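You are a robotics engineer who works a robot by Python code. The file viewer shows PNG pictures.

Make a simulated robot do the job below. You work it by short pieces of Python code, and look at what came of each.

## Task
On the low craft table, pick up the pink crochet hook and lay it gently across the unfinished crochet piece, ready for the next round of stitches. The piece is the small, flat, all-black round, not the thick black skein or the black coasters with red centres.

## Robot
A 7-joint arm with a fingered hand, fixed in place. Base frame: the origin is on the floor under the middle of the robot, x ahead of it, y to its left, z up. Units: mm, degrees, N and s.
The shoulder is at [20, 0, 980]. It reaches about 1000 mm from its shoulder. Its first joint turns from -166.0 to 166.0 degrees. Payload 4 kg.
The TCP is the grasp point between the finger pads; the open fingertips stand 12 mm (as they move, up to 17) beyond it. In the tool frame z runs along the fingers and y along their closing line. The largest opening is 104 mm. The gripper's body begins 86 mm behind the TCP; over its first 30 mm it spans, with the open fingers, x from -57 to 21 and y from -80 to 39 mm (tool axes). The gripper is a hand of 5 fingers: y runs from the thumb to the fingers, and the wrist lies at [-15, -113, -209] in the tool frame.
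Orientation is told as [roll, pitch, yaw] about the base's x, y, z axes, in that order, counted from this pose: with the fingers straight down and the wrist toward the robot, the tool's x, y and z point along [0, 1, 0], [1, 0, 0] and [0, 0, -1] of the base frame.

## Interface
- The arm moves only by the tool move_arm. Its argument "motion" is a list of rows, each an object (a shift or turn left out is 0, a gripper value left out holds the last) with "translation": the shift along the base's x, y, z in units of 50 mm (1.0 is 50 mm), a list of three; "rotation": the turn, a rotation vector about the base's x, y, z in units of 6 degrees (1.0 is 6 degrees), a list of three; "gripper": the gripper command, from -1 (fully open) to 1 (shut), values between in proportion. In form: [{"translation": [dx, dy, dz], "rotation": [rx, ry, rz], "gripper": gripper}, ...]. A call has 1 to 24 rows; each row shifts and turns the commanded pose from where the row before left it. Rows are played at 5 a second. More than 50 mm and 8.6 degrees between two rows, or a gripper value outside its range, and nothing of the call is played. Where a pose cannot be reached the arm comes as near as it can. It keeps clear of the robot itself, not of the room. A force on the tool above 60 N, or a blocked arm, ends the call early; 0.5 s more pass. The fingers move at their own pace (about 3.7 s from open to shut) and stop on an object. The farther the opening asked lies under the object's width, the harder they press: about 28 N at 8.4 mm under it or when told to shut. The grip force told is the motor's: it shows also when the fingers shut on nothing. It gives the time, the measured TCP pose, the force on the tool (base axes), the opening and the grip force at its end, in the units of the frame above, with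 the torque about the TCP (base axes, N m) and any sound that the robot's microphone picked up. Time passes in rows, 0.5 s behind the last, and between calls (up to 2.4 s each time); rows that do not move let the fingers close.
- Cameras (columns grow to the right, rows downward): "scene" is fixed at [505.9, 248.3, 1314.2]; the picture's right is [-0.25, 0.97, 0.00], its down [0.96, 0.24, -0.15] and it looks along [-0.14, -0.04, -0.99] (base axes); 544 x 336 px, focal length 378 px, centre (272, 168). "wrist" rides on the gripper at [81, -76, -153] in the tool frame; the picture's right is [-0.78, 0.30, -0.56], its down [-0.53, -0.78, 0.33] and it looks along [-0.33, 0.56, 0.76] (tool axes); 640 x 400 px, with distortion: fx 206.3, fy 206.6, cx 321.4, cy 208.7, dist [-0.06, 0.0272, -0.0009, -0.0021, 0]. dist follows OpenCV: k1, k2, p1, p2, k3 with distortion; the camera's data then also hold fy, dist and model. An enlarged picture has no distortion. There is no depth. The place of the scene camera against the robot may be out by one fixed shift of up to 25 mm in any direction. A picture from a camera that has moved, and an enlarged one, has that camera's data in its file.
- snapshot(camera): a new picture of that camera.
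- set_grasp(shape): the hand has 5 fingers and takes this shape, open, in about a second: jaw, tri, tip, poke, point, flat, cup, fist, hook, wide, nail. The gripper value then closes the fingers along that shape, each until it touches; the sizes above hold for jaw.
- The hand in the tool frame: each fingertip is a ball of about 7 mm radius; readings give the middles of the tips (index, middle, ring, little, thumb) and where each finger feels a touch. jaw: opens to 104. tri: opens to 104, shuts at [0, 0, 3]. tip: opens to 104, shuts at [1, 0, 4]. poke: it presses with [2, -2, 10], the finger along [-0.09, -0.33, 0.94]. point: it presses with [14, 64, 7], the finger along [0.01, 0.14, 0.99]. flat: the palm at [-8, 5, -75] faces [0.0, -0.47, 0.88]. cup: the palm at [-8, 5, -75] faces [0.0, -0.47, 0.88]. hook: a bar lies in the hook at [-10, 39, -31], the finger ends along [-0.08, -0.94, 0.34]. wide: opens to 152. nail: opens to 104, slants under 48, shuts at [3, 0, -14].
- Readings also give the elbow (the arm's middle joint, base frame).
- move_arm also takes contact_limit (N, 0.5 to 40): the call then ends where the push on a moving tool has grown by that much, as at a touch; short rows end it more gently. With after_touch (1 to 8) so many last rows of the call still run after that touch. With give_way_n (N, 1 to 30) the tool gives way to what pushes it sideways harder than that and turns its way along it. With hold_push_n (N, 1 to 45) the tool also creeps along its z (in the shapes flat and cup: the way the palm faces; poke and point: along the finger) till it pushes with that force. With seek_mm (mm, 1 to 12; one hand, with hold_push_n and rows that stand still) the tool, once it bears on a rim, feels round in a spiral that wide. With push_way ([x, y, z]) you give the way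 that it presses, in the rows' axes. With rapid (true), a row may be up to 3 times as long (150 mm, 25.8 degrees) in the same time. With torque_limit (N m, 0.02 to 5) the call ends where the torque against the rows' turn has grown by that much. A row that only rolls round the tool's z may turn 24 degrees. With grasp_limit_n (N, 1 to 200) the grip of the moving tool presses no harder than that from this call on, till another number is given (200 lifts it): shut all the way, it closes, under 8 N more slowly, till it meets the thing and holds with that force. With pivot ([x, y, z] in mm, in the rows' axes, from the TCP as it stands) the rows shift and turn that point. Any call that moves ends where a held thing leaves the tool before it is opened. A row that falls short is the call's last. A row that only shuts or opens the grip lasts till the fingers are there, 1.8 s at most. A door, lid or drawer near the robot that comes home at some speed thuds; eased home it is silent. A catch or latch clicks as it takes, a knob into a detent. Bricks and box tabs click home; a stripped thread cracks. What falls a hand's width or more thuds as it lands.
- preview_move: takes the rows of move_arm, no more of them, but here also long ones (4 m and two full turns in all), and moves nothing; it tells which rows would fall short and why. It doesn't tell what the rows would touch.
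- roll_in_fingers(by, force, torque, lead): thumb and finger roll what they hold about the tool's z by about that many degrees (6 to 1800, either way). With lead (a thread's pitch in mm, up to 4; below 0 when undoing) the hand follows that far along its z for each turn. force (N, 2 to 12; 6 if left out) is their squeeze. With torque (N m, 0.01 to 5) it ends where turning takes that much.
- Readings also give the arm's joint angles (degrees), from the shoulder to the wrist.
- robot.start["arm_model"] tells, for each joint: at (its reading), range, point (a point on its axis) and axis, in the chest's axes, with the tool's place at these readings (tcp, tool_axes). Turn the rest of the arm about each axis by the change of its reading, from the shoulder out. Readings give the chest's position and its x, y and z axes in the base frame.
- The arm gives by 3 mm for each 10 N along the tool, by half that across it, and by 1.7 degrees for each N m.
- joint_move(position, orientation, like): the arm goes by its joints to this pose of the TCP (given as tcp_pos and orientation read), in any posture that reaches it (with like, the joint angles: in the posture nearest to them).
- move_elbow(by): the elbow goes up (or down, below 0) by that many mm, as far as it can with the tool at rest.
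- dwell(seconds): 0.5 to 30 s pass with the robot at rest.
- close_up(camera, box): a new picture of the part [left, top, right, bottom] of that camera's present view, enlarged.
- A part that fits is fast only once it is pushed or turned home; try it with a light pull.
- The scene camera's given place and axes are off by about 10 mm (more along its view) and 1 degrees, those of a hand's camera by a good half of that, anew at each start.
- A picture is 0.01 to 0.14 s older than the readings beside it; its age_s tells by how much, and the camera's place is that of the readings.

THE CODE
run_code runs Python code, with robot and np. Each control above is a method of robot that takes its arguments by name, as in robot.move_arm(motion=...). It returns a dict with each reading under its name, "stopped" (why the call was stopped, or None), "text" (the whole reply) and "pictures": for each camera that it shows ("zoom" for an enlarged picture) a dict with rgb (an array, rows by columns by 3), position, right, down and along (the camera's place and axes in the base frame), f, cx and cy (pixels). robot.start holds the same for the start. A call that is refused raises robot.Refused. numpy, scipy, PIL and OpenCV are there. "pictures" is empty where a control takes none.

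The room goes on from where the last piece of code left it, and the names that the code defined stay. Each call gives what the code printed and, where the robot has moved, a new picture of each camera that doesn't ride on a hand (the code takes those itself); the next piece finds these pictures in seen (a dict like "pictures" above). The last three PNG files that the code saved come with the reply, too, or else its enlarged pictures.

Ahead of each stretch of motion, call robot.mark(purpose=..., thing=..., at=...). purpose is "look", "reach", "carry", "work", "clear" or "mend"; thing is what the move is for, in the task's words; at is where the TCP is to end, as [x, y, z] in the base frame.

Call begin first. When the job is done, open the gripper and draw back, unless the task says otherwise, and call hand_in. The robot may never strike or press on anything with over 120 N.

Request:
begin()

```text
The code runs in /workdir/runs/start0.
time: 0.0
tcp_pos: [198.5, 397.1, 523.1]
orientation: [-0.1, 0.0, 0.0]
wrist_force: [-0.2, 0.3, -0.2]
torque: [0.0, 0.01, 0.01]
gripper_width: 103.5
grasp_force: 0.1
shape: jaw
fingertips: [[6.1, 58.4, 2.9], [-10.7, 59.5, 4.3], [-27.8, 59.3, 0.8], [-42.9, 56.7, -19.1], [-0.4, -59.5, 1.1]]
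joint angles: [-83.2, 69.9, -3.0, 105.5, 88.5, -33.8, -7.6]
elbow: [63.8, 355.1, 1112.3]
chest position: [0.1, -1.3, 980.0]
chest axes: [[1.0, 0.0, 0.0], [0.0, 1.0, 0.0], [0.0, 0.0, 1.0]]
at 0 s; pictures: scene
```

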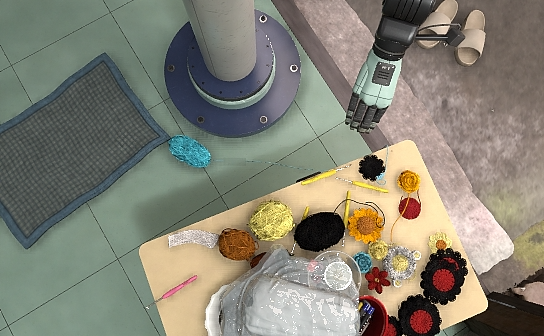

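```python
from PIL import Image
print(robot.start.keys())
print(robot.start['arm_model'])
p=robot.start['pictures']['scene']
print({k:v for k,v in p.items() if k!='rgb'})
a=robot.close_up(camera='scene',box=[130,255,220,325]);Image.fromarray(a['pictures']['zoom']['rgb']).save('a.png')
b=robot.close_up(camera='scene',box=[330,135,430,215]);Image.fromarray(b['pictures']['zoom']['rgb']).save('b.png')
c=robot.close_up(camera='scene',box=[130,120,500,336]);Image.fromarray(c['pictures']['zoom']['rgb']).save('c.png')
for q in (a,b,c):
    z=q['pictures']['zoom']; print(z['rgb'].shape,{k:v for k,v in z.items() if k!='rgb'})
```

```text
dict_keys(['stopped', 'text', 'time', 'tcp_pos', 'orientation', 'wrist_force', 'torque', 'gripper_width', 'grasp_force', 'shape', 'fingertips', 'joint angles', 'elbow', 'chest position', 'chest axes', 'pictures', 'arm_model'])
{'at': [-83.22, 69.88, -2.96, 105.5, 88.49, -33.85, -7.59], 'range': [[-164.0, 164.0], [-84.0, 118.0], [-147.0, 147.0], [2.0, 152.0], [-164.0, 164.0], [-115.0, 115.0], [-172.0, 172.0]], 'point': [[20.0, 0.0, -190.0], [20.0, 0.0, 0.0], [32.6, 106.3, 39.2], [62.1, 354.3, 130.7], [69.3, 363.3, 9.7], [84.5, 382.3, -247.6], [126.6, 382.3, -303.5]], 'axis': [[0.0, 0.0, -1.0], [-0.993, 0.1181, 0.0], [0.1108, 0.9324, 0.344], [-0.9896, 0.1355, -0.0485], [0.0589, 0.0737, -0.9955], [0.1053, 0.9912, 0.0796], [0.6018, 0.0002, -0.7987]], 'slides': [False, False, False, False, False, False, False], 'tcp': [197.9, 397.4, -456.8], 'tool_axes': [[-0.0001, 1.0, 0.0002], [1.0, 0.0001, 0.0], [0.0, 0.0002, -1.0]]}
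{'position': array([ 505.9,  248.3, 1314.2]), 'right': array([-0.2469,  0.9691,  0.    ]), 'down': array([ 0.9584,  0.2441, -0.1481]), 'along': array([-0.1436, -0.0366, -0.989 ]), 'f': 377.8, 'cx': 272.0, 'cy': 168.0, 'age_s': 0.078}
(336, 544, 3) {'position': array([ 505.9,  248.3, 1314.2]), 'right': array([-0.2469,  0.9691,  0.    ]), 'down': array([ 0.9584,  0.2441, -0.1481]), 'along': array([-0.1436, -0.0366, -0.989 ]), 'f': 1813.4, 'cx': 737.6, 'cy': -417.6, 'age_s': 0.078}
(336, 544, 3) {'position': array([ 505.9,  248.3, 1314.2]), 'right': array([-0.2469,  0.9691,  0.    ]), 'down': array([ 0.9584,  0.2441, -0.1481]), 'along': array([-0.1436, -0.0366, -0.989 ]), 'f': 1586.7, 'cx': -181.6, 'cy': 138.6, 'age_s': 0.078}
(336, 544, 3) {'position': array([ 505.9,  248.3, 1314.2]), 'right': array([-0.2469,  0.9691,  0.    ]), 'down': array([ 0.9584,  0.2441, -0.1481]), 'along': array([-0.1436, -0.0366, -0.989 ]), 'f': 555.5, 'cx': 208.8, 'cy': 89.0, 'age_s': 0.078}
at 0 s; pictures: a.png, b.png, c.png
```

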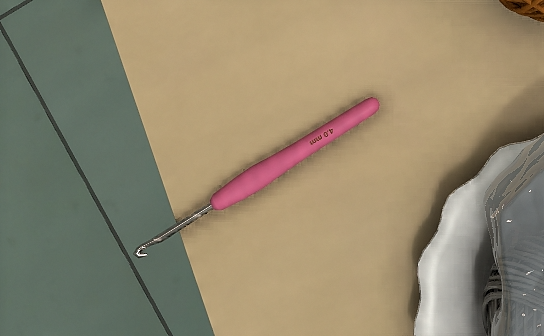

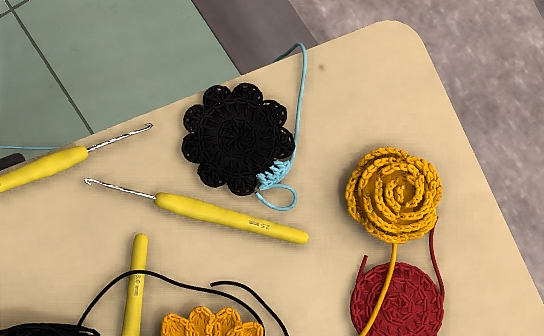

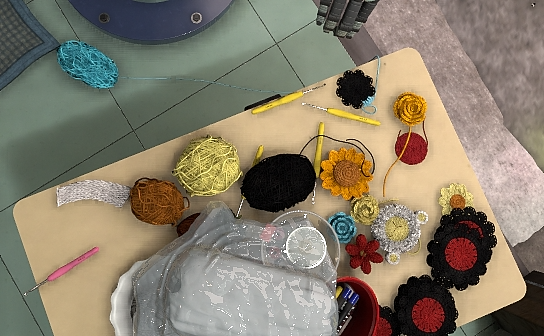

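```python
w0=robot.snapshot(camera='wrist')
W0=w0['pictures']['wrist']
print({k:v for k,v in W0.items() if k!='rgb'})
Image.fromarray(W0['rgb']).resize((1280,800),Image.LANCZOS).save('a.png')
S0=robot.start['pictures']['scene']
Image.fromarray(S0['rgb']).resize((1632,1008),Image.LANCZOS).save('b.png')
ZH=a['pictures']['zoom'];ZP=b['pictures']['zoom']
```

```text
{'position': array([122.2, 480.1, 676.8]), 'right': array([ 0.2961, -0.7762,  0.5566]), 'down': array([-0.7773, -0.5346, -0.3319]), 'along': array([ 0.5552, -0.3344, -0.7615]), 'f': 206.3, 'cx': 321.4, 'cy': 208.7, 'fy': 206.6, 'dist': array([-0.06  ,  0.0272, -0.0009, -0.0021,  0.    ]), 'model': 'radial', 'age_s': 0.089}
at 0 s; pictures: a.png, b.png
```

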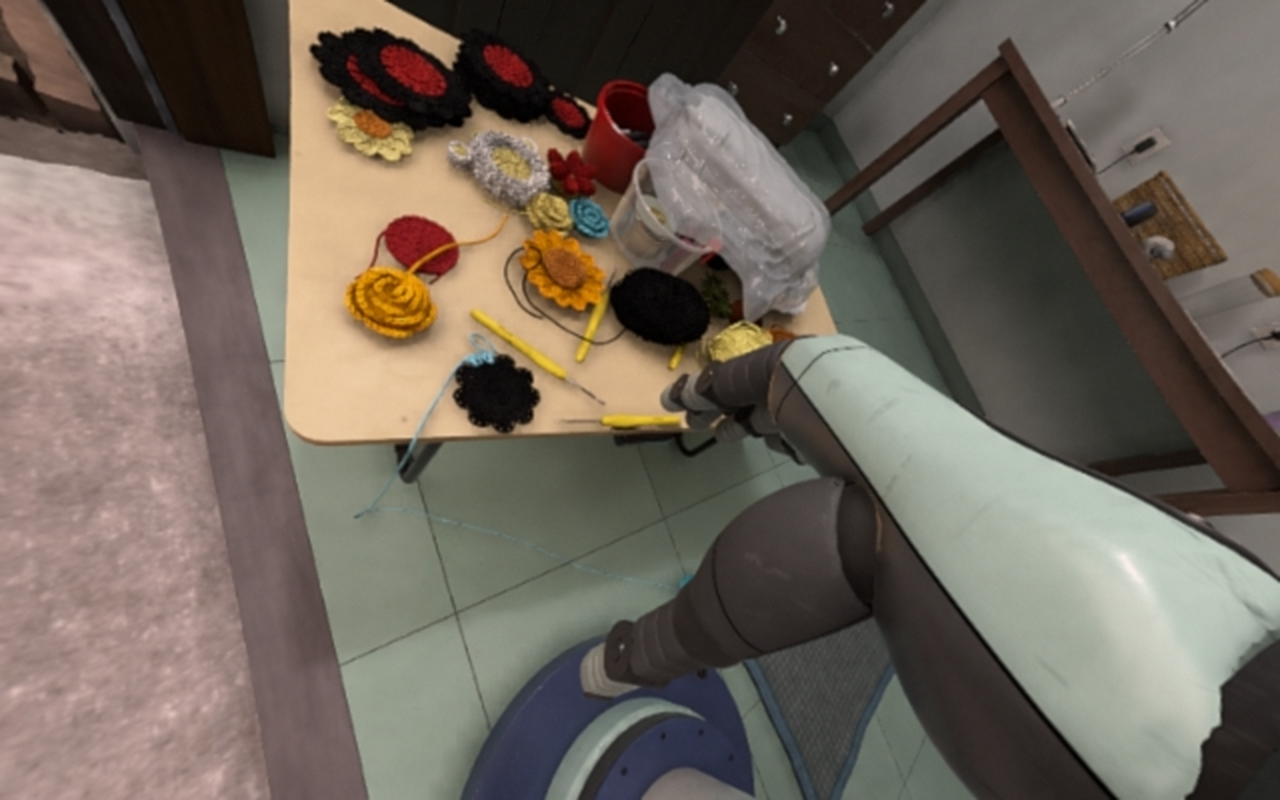

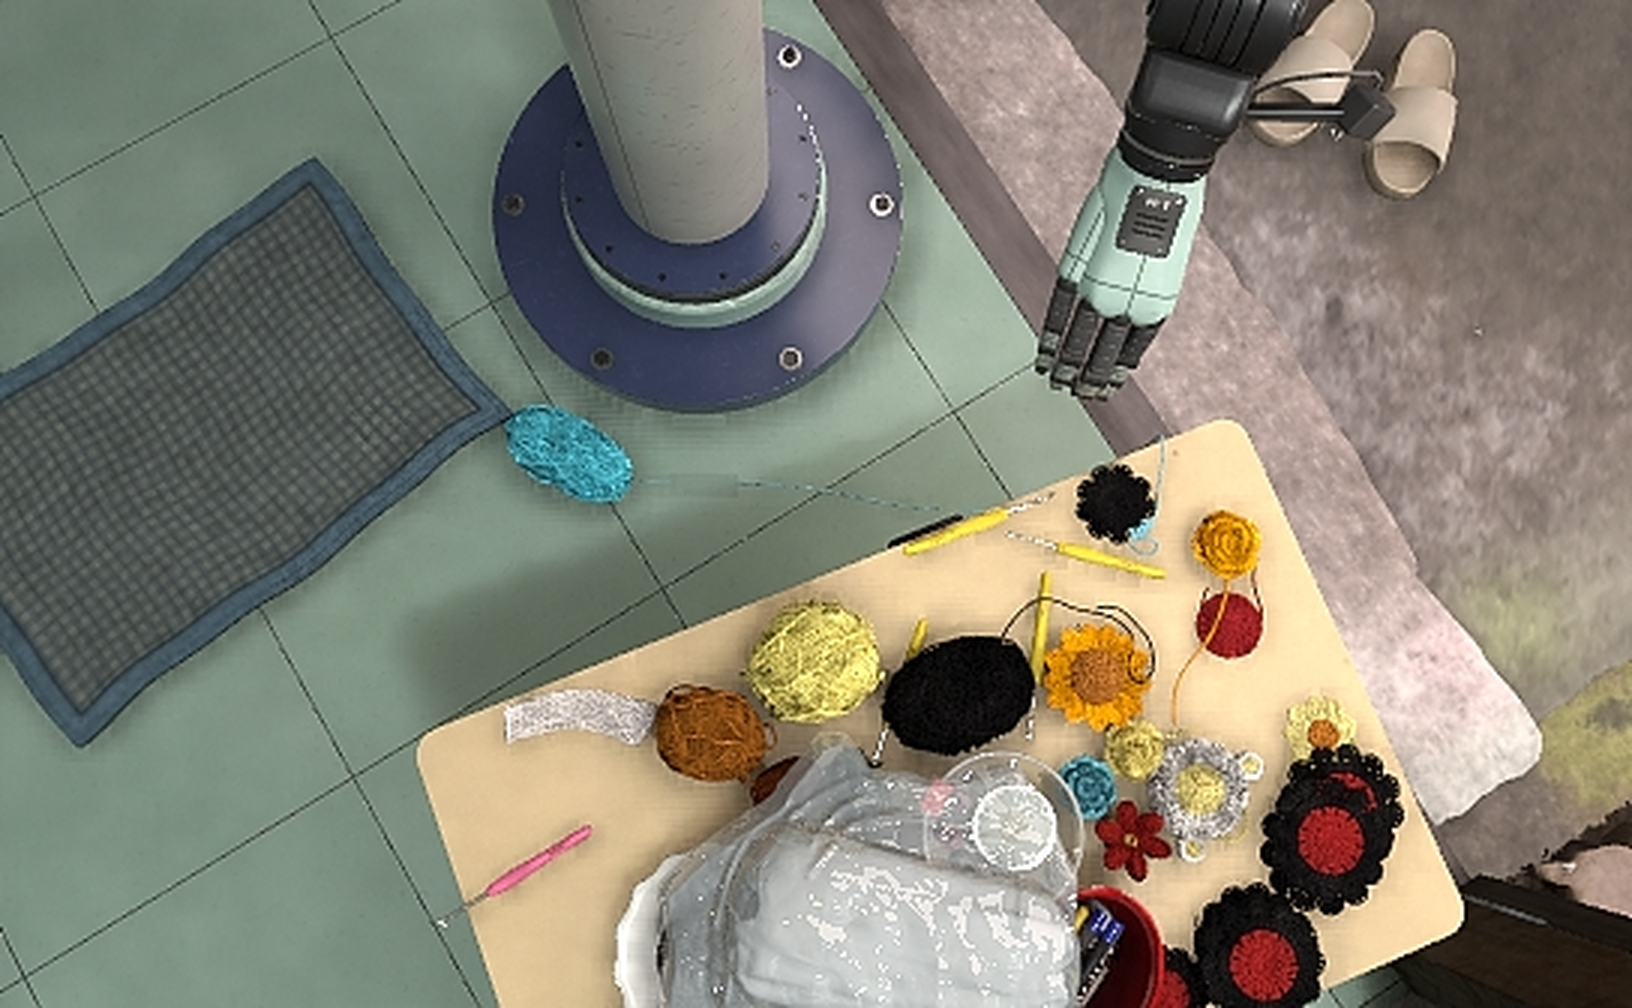

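```python
import cv2
def zoom(cam,box,fn=None,s=2):
    z=robot.close_up(camera=cam,box=box)['pictures']['zoom']
    if fn:
        im=Image.fromarray(z['rgb']); im.resize((im.width*s,im.height*s),Image.LANCZOS).save(fn)
    return z
def ray(P,u,v):
    if 'dist' in P and P['dist'] is not None:
        K=np.array([[P['f'],0,P['cx']],[0,P.get('fy',P['f']),P['cy']],[0,0,1]])
        x,y=cv2.undistortPoints(np.array([[[u,v]]],float),K,np.array(P['dist'])).ravel()
    else:
        x=(u-P['cx'])/P['f'];y=(v-P['cy'])/P.get('fy',P['f'])
    d=x*np.array(P['right'])+y*np.array(P['down'])+np.array(P['along'])
    return np.array(P['position'],float),d/np.linalg.norm(d)
def onz(P,u,v,z):
    o,d=ray(P,u,v);return o+d*(z-o[2])/d[2]
def tri(*obs):
    A=np.zeros((3,3));b=np.zeros(3);R=[ray(*o) for o in obs]
    for o,d in R:
        M=np.eye(3)-np.outer(d,d);A+=M;b+=M@o
    p=np.linalg.solve(A,b)
    return p,[np.linalg.norm(np.cross(p-o,d)) for o,d in R]
def proj(P,p):
    q=np.array(p,float)-P['position'];x=q@P['right'];y=q@P['down'];z=q@P['along']
    if 'dist' in P and P['dist'] is not None:
        K=np.array([[P['f'],0,P['cx']],[0,P.get('fy',P['f']),P['cy']],[0,0,1]])
        return cv2.projectPoints(np.array([[x,y,z]]),np.zeros(3),np.zeros(3),K,np.array(P['dist']))[0].ravel()
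    return np.array([P['cx']+P['f']*x/z,P['cy']+P.get('fy',P['f'])*y/z])
WZ1=zoom('wrist',[135,125,345,245],'a.png')
SZ1=zoom('scene',[295,130,435,216],'b.png')
print({k:v for k,v in WZ1.items() if k!='rgb'},WZ1['rgb'].shape)
print({k:v for k,v in SZ1.items() if k!='rgb'})
```

```text
{'position': array([122.2, 480.1, 676.8]), 'right': array([ 0.2961, -0.7762,  0.5566]), 'down': array([-0.7773, -0.5346, -0.3319]), 'along': array([ 0.5552, -0.3344, -0.7615]), 'f': 613.0, 'cx': 568.8, 'cy': 270.1, 'age_s': 0.089} (397, 640, 3)
{'position': array([ 505.9,  248.3, 1314.2]), 'right': array([-0.2469,  0.9691,  0.    ]), 'down': array([ 0.9584,  0.2441, -0.1481]), 'along': array([-0.1436, -0.0366, -0.989 ]), 'f': 1468.0, 'cx': -89.4, 'cy': 148.6, 'age_s': 0.078}
at 0 s; pictures: a.png, b.png
```

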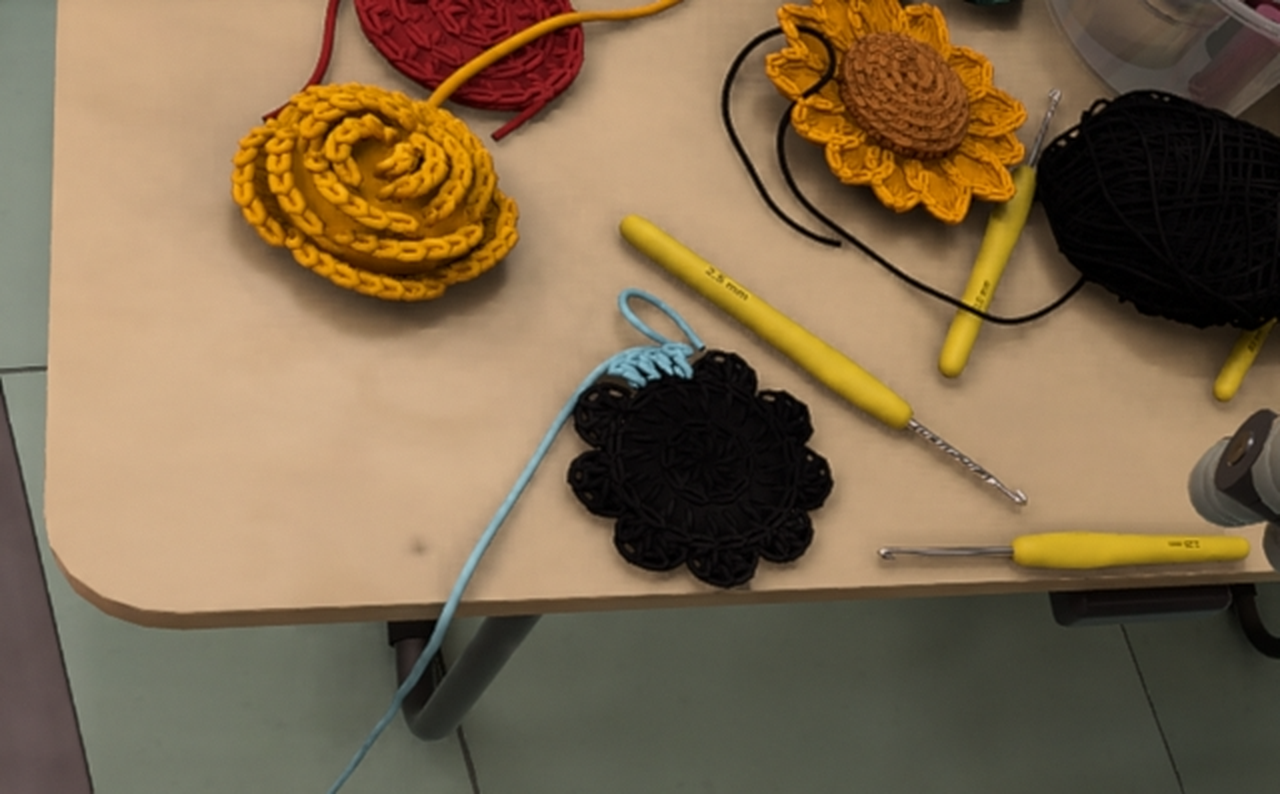

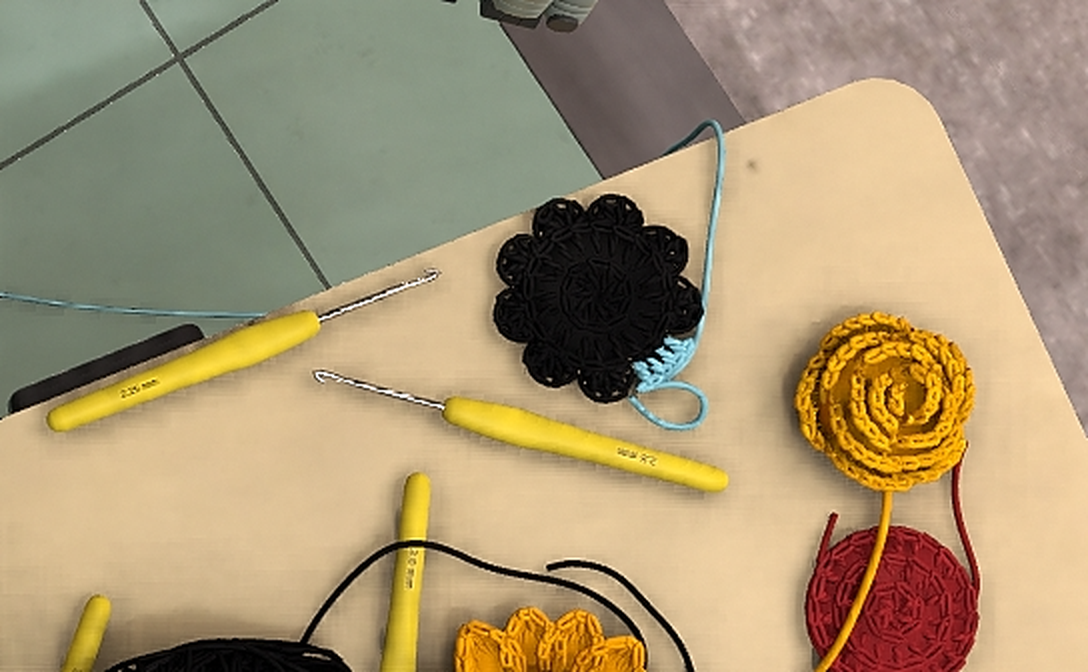

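```python
pairs={'spot':((418,546),(752,164)),
'y1 end':((622,222),(727,481)),
'y1 neck':((910,423),(445,406)),
'y1 tip':((1025,501),(314,374)),
'y2 tip':((879,553),(439,272)),
'y2 neck':((1014,551),(319,319)),
'y2 end':((1250,547),(48,423)),
'y3 end':((949,377),(418,473)),
'y4 end':((1222,400),(101,596)),
'black end':((840,244),(547,567)),
'red end':((495,137),(835,514)),
'piece':((702,462),(597,297)),
}
for k,(w,s) in pairs.items():
    p,e=tri((WZ1,w[0]/2,w[1]/2),(SZ1,s[0]/2,s[1]/2));print(k,p.round(1),np.round(e,1))
```

```text
spot [240.9 513.2 330. ] [4.8 4.8]
y1 end [351.3 522.9 345. ] [4.9 4.9]
y1 neck [350.  423.4 345.5] [1.5 1.5]
y1 tip [350.1 378.  345.7] [0.6 0.6]
y2 tip [305.7 412.1 341.6] [1.2 1.2]
y2 neck [331.4 374.9 345.8] [0.1 0.1]
y2 end [387.4 294.3 350.8] [1.4 1.4]
y3 end [374.1 419.5 346.1] [1.5 1.5]
y4 end [438.8 325.1 350.6] [0.6 0.6]
black end [394.  469.9 344.4] [3.6 3.6]
red end [352.4 561.6 343. ] [6.1 6.1]
piece [300.8 468.1 338.8] [3.4 3.4]
at 0 s; pictures: none, as the robot has not moved
```

```python
for z in (335,345):
    e=onz(ZH,379,102,z);n=onz(ZH,213,205,z);t=onz(ZH,136,254,z)
    print(z,e.round(1),n.round(1),t.round(1),np.linalg.norm(e-n),np.linalg.norm(e-t),np.degrees(np.arctan2(*(e-n)[[1,0]])))
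    print(' plate',onz(ZH,415,260,z+20).round(),onz(ZH,440,215,z+20).round(),onz(ZH,500,148,z+20).round())
SZ2=zoom('scene',[155,0,315,145],'a.png')
SZ3=zoom('scene',[330,60,430,140],'b.png')
WZ2=zoom('wrist',[220,160,440,400],'c.png')
```

```text
335 [676.6  98.  335. ] [747.8  28.8 335. ] [781.   -2.8 335. ] 99.30806801260262 145.12133316893872 135.77406773540707
 plate [743. 140. 355.] [719. 146. 355.] [680. 167. 355.]
345 [674.9  99.6 345. ] [745.3  31.  345. ] [ 7.782e+02 -3.000e-01  3.450e+02] 98.29389248142823 143.63929341026912 135.7740677354071
 plate [741. 141. 365.] [717. 148. 365.] [678. 168. 365.]
at 0 s; pictures: a.png, b.png, c.png
```

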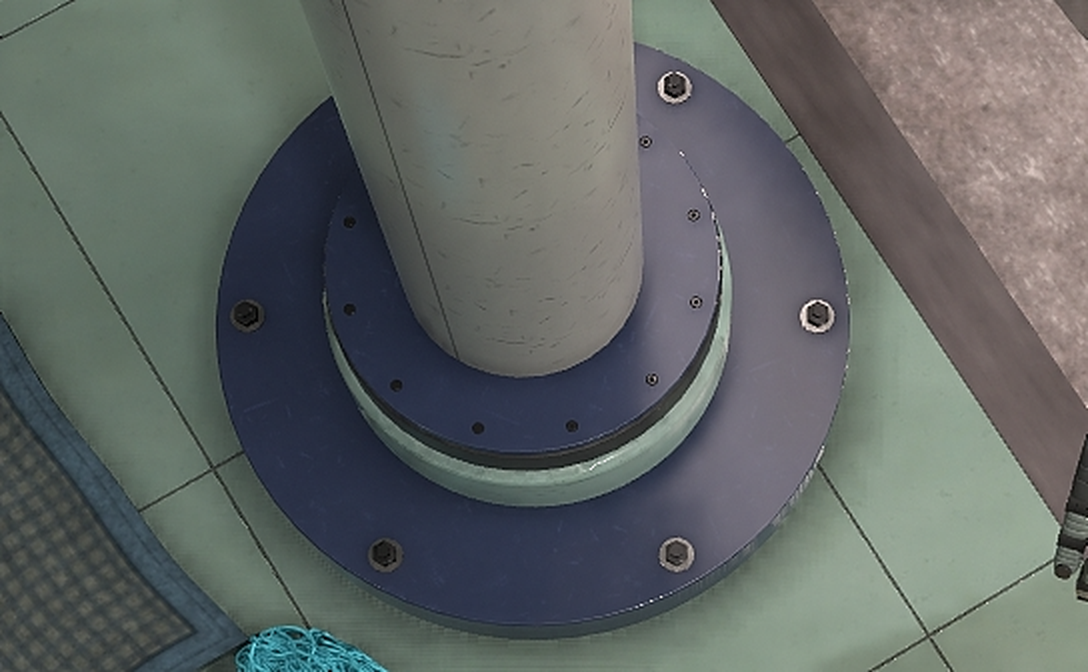

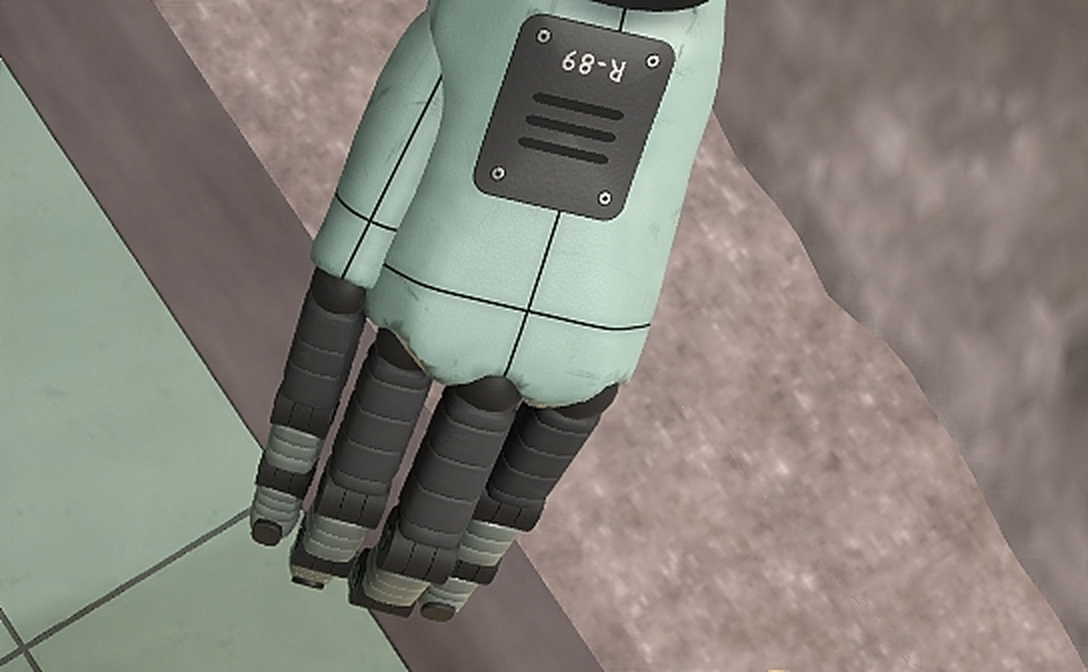

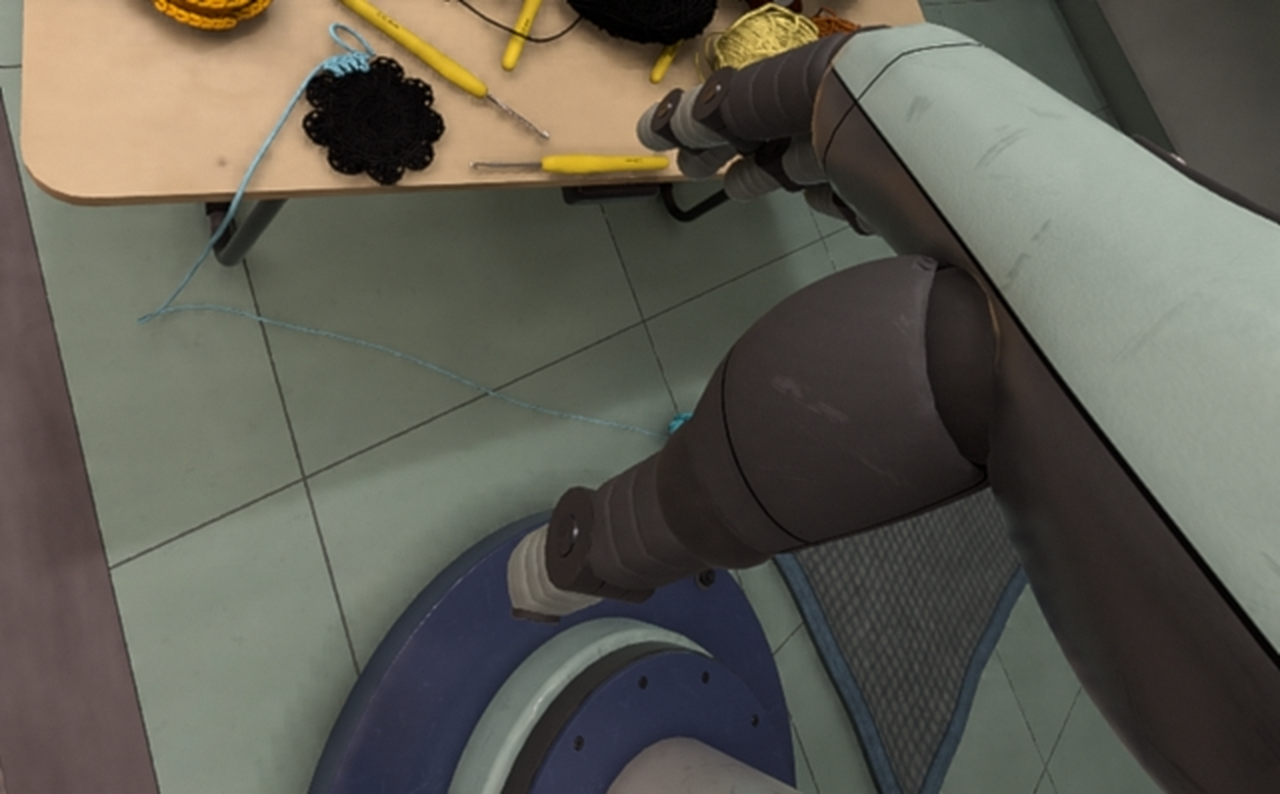

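```python
from scipy.spatial.transform import Rotation as Rot
for z in (20,35):
    B=np.array([onz(SZ2,u/2,v/2,z) for u,v in [(247,315),(385,555),(677,554),(817,316),(674,88)]])
    A=np.c_[2*B[:,:2],np.ones(5)];s=np.linalg.lstsq(A,(B[:,:2]**2).sum(1),rcond=None)[0]
    print(z,s[:2],np.linalg.norm(B[:,:2]-s[:2],axis=1).round(1),np.degrees(np.arctan2(B[:,1]-s[1],B[:,0]-s[0])).round(1))
R0=np.array([[0,1,0],[1,0,0],[0,0,-1.]]).T
def Rtool(o): return Rot.from_euler('xyz',o,degrees=True).as_matrix()@R0
st=robot.start
for t in st['fingertips']:
    p=np.array(st['tcp_pos'])+Rtool(st['orientation'])@t
    print(p.round(1),(proj(SZ3,p)*2).round(),(proj(WZ2,p)*2).round())
print('tile',tri((SZ2,929/2,636/2),(WZ2,304/2,479/2)), onz(SZ2,929/2,636/2,0),onz(WZ2,304/2,479/2,0))
r=robot.preview_move(motion=[{'translation':[(690-198.5)/50,(45-397)/50,(480-523)/50],'rotation':[0,0,45.8/6]},{'translation':[.5,.3,-2.7]}])
print(r['text'])
```

```text
20 [  0.99324989 -27.45893244] [222.  220.1 221.5 221.6 220.5] [-76.1 -15.4  45.1 104.4 164.5]
35 [  6.84520573 -24.26283911] [219.4 217.6 219.  219.1 217.9] [-76.1 -15.4  45.1 104.4 164.5]
[256.9 403.2 520.2] [460. 583.] [646. 124.]
[258.  386.4 518.8] [394. 573.] [682. 150.]
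[257.8 369.3 522.3] [332. 553.] [724. 173.]
[255.2 354.2 542.3] [293. 508.] [797. 184.]
[139.  396.7 522. ] [532. 151.] [539. 511.]
tile (array([149.28846112, 333.93976351, -64.03835294]), [np.float64(2.0197481308992535), np.float64(2.01974813089932)]) [167.19625757 331.36753667   0.        ] [145.73181274 345.16580596   0.        ]
every row is in reach
fingertips at the last pose, as now bent (base frame): [[751.0, 106.0, 342.0], [763.0, 95.0, 341.0], [776.0, 83.0, 345.0], [785.0, 71.0, 364.0], [673.0, 18.0, 343.0]]
at 0 s; pictures: scene
```

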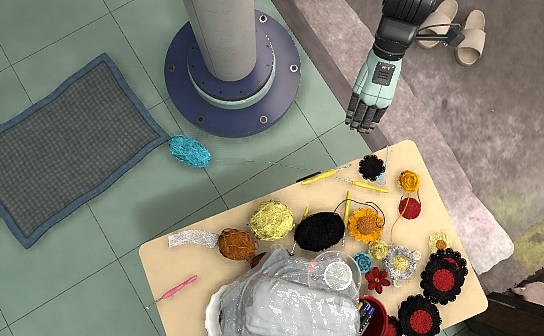

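```python
ZH2=zoom('scene',[135,265,225,321],'a.png')
WZ3=zoom('wrist',[270,20,450,190],'b.png')
SZ4=zoom('scene',[195,195,400,336],'c.png')
```

```text
at 0 s; pictures: a.png, b.png, c.png
```

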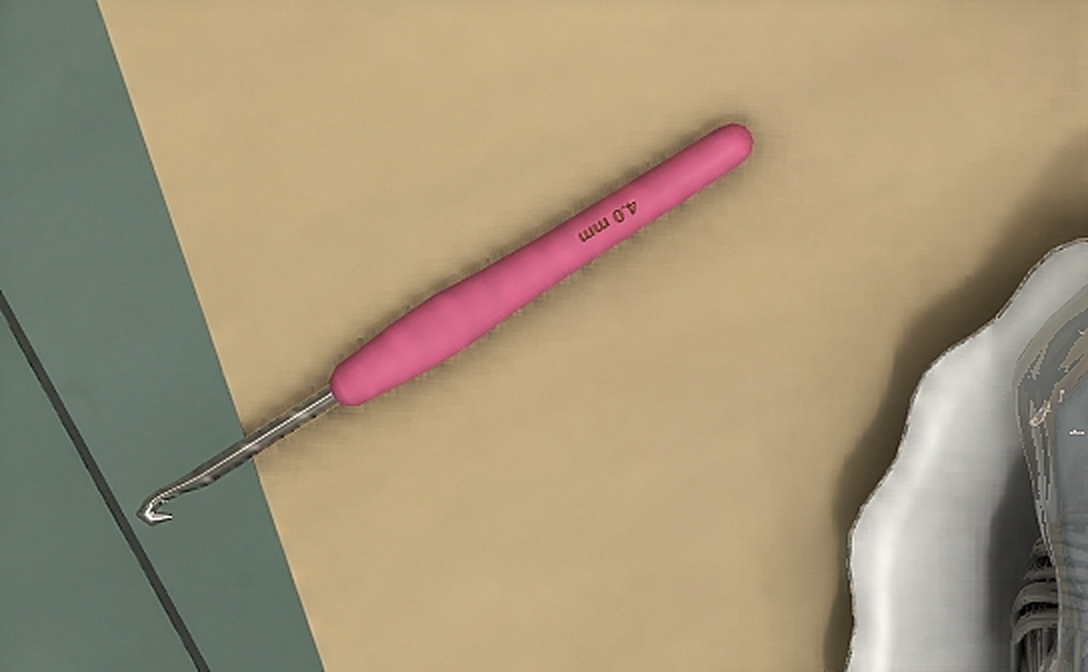

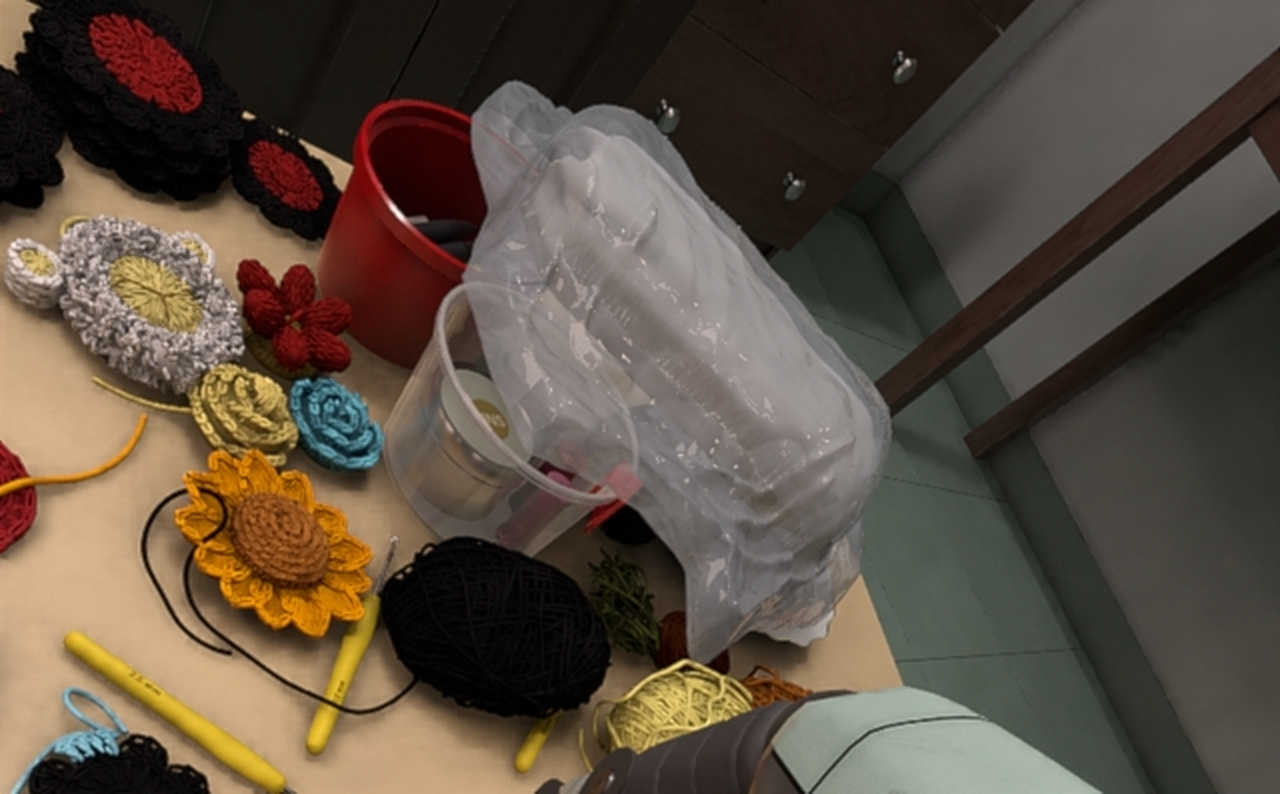

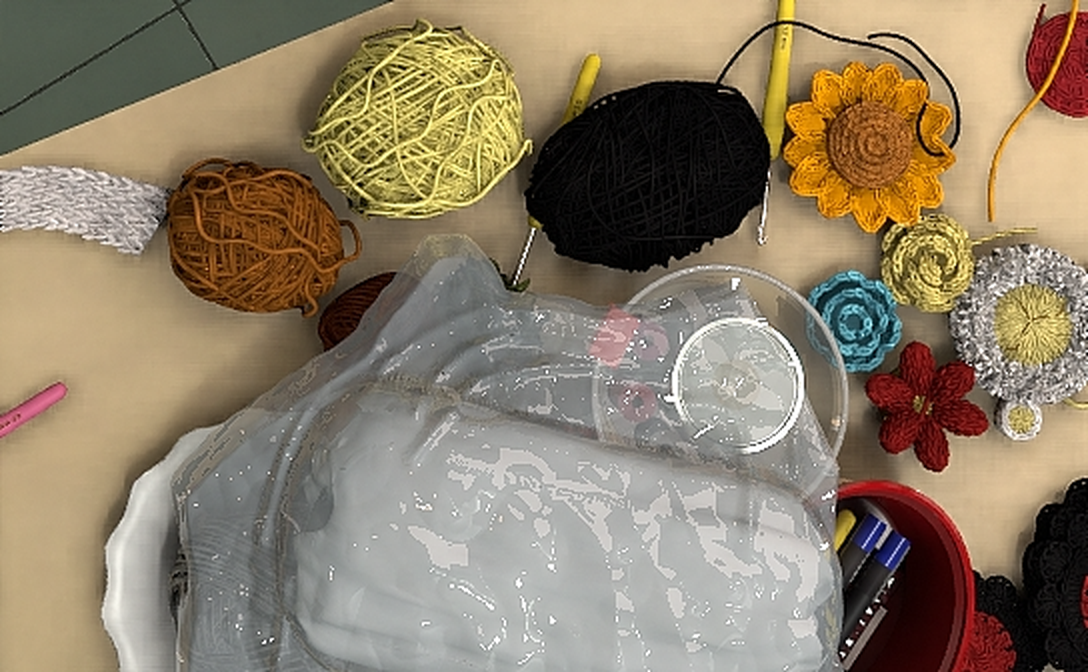

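```python
print('pink tab',tri((WZ3,622/2,482/2),(SZ4,612/2,338/2)))
print('bag corner',tri((WZ3,700/2,660/2),(SZ4,445/2,236/2)))
print('jar lid',tri((WZ3,482/2,418/2),(SZ4,738/2,385/2)))
print('skein',tri((WZ3,495/2,625/2),(SZ4,648/2,175/2)))
print('yellow',tri((WZ3,678/2,725/2),(SZ4,420/2,122/2)))
print('bag top',tri((WZ3,800/2,440/2),(SZ4,430/2,470/2)))
for z in (420,480,520):
    print(z,[onz(SZ4,u/2,v/2,z)[:2].round() for u,v in [(445,236),(330,350),(220,425),(175,490),(180,640),(105,600)]])
print(onz(SZ4,255/2,235/2,380),onz(SZ4,0,200/2,345))
```

```text
pink tab (array([574.4941353 , 360.90447701, 424.88007726]), [np.float64(1.2579054726382375), np.float64(1.2579054726381853)])
bag corner (array([547.2143683 , 268.3354575 , 396.75503622]), [np.float64(2.7988593442967997), np.float64(2.7988593442967726)])
jar lid (array([583.97628242, 432.7502619 , 391.73345104]), [np.float64(2.982166379939687), np.float64(2.9821663799397236)])
skein (array([495.21366851, 370.12235354, 364.36180827]), [np.float64(4.047966648070253), np.float64(4.047966648070269)])
yellow (array([501.31148872, 252.68870157, 384.0700333 ]), [np.float64(9.18654793185698), np.float64(9.186547931857016)])
bag top (array([647.83497012, 289.66904115, 471.94317699]), [np.float64(2.0597584379097764), np.float64(2.059758437909766)])
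420 [array([547., 270.]), array([614., 230.]), array([660., 187.]), array([695., 174.]), array([760., 195.]), array([751., 156.])]
480 [array([545., 269.]), array([606., 231.]), array([650., 191.]), array([682., 179.]), array([743., 198.]), array([735., 162.])]
520 [array([543., 268.]), array([602., 232.]), array([643., 194.]), array([674., 183.]), array([731., 201.]), array([724., 166.])]
[572.72697069 177.33048359 380.        ] [591.01066495  39.01881884 345.        ]
at 0 s; pictures: none, as the robot has not moved
```

```python
from scipy.interpolate import CubicSpline
def bez(P,n,ease=True):
    P=np.array(P,float);from math import comb
    k=len(P)-1;t=np.linspace(0,1,400)
    C=sum(comb(k,i)*((1-t)**(k-i)*t**i)[:,None]*P[i] for i in range(k+1))
    s=np.r_[0,np.cumsum(np.linalg.norm(np.diff(C,axis=0),axis=1))];s/=s[-1]
    u=np.linspace(0,1,n+1)
    if ease:u=u*u*(3-2*u)
    return np.c_[[np.interp(u,s,C[:,j]) for j in range(3)]].T,u
def rows(P,n,dyaw=0,g=None):
    C,u=bez(P,n);out=[]
    for i in range(n):
        r={'translation':((C[i+1]-C[i])/50).tolist(),'rotation':[0,0,float(dyaw*(u[i+1]-u[i])/6)]}
        if g is not None:r['gripper']=g
        out.append(r)
    return out
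m=rows([st['tcp_pos'],[400,180,530],[700,40,490],[721,54,400]],20,45.8,0.46)
print(max(np.linalg.norm(r['translation']) for r in m))
print(robot.preview_move(motion=m)['text'])
robot.mark(purpose='reach',thing='pink crochet hook',at=[721,54,400])
r=robot.set_grasp(shape='nail');print(r['text'])
r1=robot.move_arm(motion=m);print(r1['text'])
W1=robot.snapshot(camera='wrist')['pictures']['wrist']
Image.fromarray(W1['rgb']).resize((1280,800),Image.LANCZOS).save('a.png')
SZ5=zoom('scene',[115,245,245,326],'b.png')
WZ5=zoom('wrist',[240,170,400,270],'c.png')
```

```text
0.9939913606273281
every row is in reach
fingertips at the last pose, as now bent (base frame): [[757.0, 100.0, 397.0], [769.0, 89.0, 396.0], [782.0, 77.0, 400.0], [791.0, 65.0, 419.0], [679.0, 12.0, 398.0]]
time: 0.9
tcp_pos: [198.5, 397.0, 523.1]
orientation: [-0.1, 0.0, 0.0]
wrist_force: [-0.1, 0.8, -0.1]
torque: [0.01, 0.01, 0.0]
gripper_width: 103.1
grasp_force: 0.1
shape: nail
fingertips: [[0.6, 58.8, 2.7], [-8.9, -2.8, -41.7], [-25.0, -7.0, -51.2], [-36.5, -8.5, -55.1], [-0.4, -59.5, 1.1]]
joint angles: [-83.2, 69.9, -3.0, 105.5, 88.5, -33.9, -7.6]
elbow: [63.8, 355.1, 1112.3]
chest position: [0.1, -1.3, 980.0]
chest axes: [[1.0, 0.0, 0.0], [0.0, 1.0, 0.0], [0.0, 0.0, 1.0]]
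time: 5.5
tcp_pos: [720.7, 53.8, 400.4]
orientation: [0.2, 0.1, 45.8]
wrist_force: [-0.3, -0.4, -0.2]
torque: [0.04, -0.01, 0.0]
gripper_width: 27.6
grasp_force: 0.1
shape: nail
fingertips: [[1.7, 21.7, -13.2], [-9.6, -4.1, -47.4], [-24.9, -7.3, -55.2], [-37.1, -8.2, -62.7], [2.1, -22.1, -15.0]]
joint angles: [-2.3, 106.3, -19.5, 30.1, -97.8, -37.8, 80.1]
elbow: [383.8, 16.6, 871.8]
joints allow a turn about the tool's z of: [110.0, -10.0]
chest position: [0.1, -1.3, 980.0]
chest axes: [[1.0, 0.0, 0.0], [0.0, 1.0, 0.0], [0.0, 0.0, 1.0]]
at 5 s; pictures: scene, a.png, b.png, c.png
```

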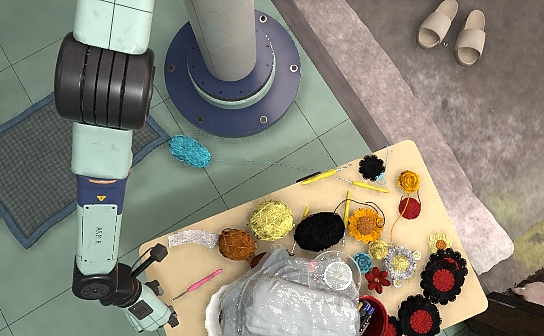

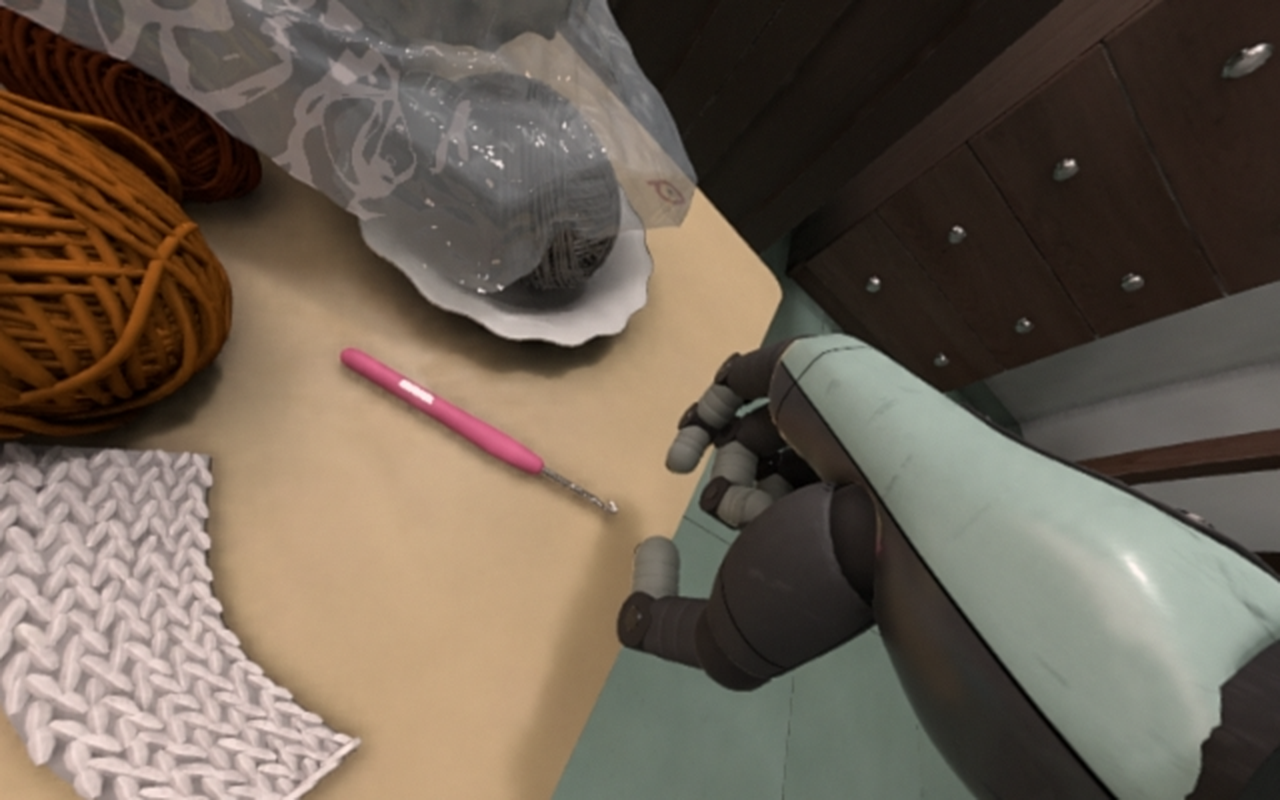

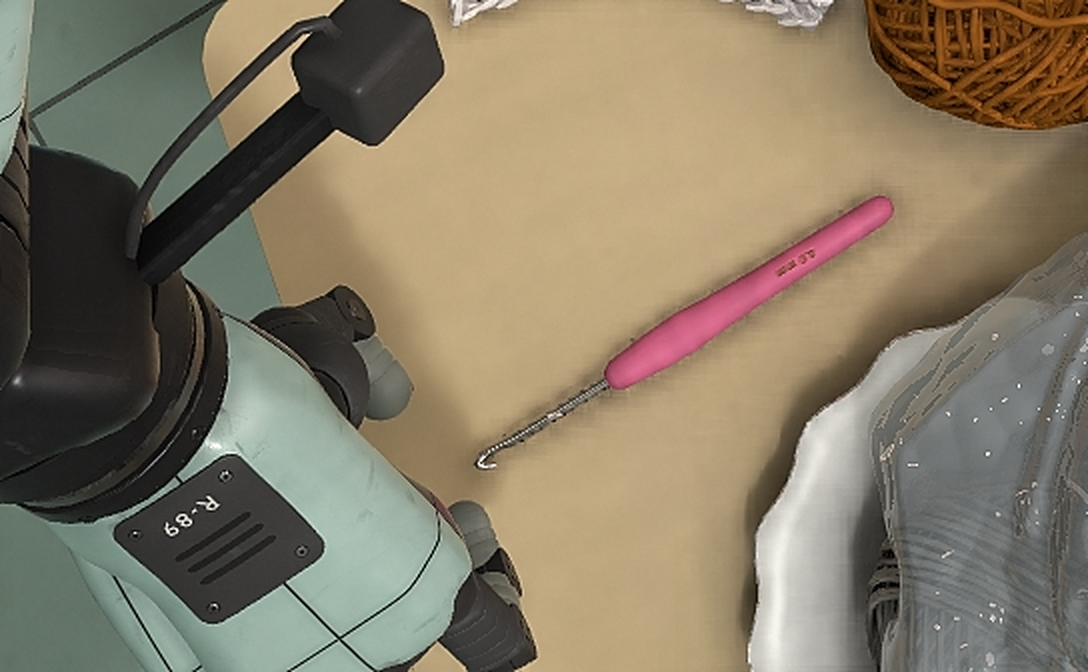

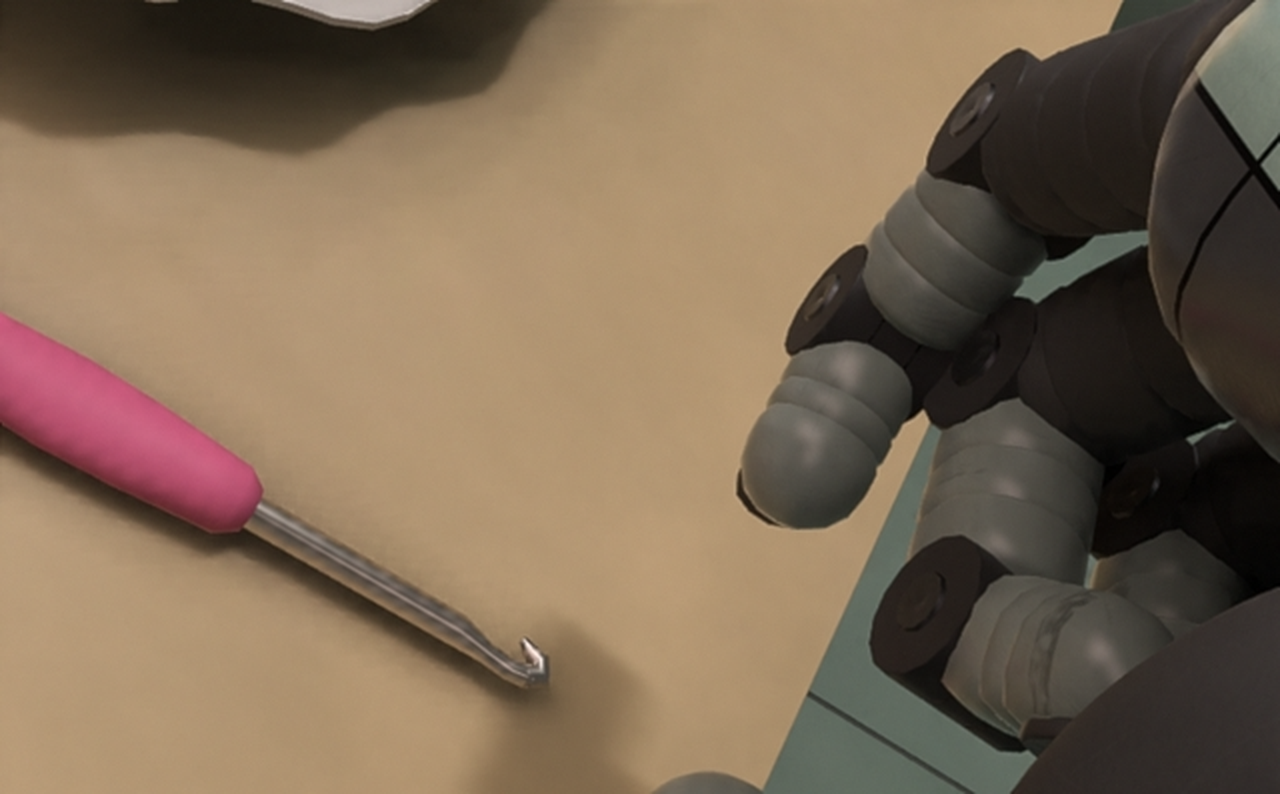

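```python
SZ6=zoom('scene',[150,255,240,320],'a.png')
WZ6=zoom('wrist',[160,160,360,300],'b.png')
SZ7=zoom('scene',[130,215,260,296],'c.png')
for P in (SZ6,WZ6): print({k:v for k,v in P.items() if k!='rgb'})
for t in (r1['fingertips'][0],r1['fingertips'][4]):
    p=np.array(r1['tcp_pos'])+Rtool(r1['orientation'])@t
    print(p.round(1),(proj(SZ6,p)*2).round(),(proj(WZ6,p)*2).round(),(proj(WZ5,p)*2).round())
```

```text
{'position': array([ 505.9,  248.3, 1314.2]), 'right': array([-0.2469,  0.9691,  0.    ]), 'down': array([ 0.9584,  0.2441, -0.1481]), 'along': array([-0.1436, -0.0366, -0.989 ]), 'f': 1952.9, 'cx': 670.0, 'cy': -449.7, 'age_s': 0.082}
{'position': array([609.4,  56.8, 553. ]), 'right': array([ 0.764 , -0.33  ,  0.5544]), 'down': array([-0.1584, -0.9289, -0.3347]), 'along': array([ 0.6254,  0.1679, -0.7619]), 'f': 569.6, 'cx': 494.5, 'cy': 137.1, 'age_s': 0.093}
[734.7  70.5 413.6] [306. 498.] [1074.  360.] [769. 428.]
[703.8  39.4 415.4] [209. 324.] [1001.  609.] [666. 781.]
at 5 s; pictures: a.png, b.png, c.png
```

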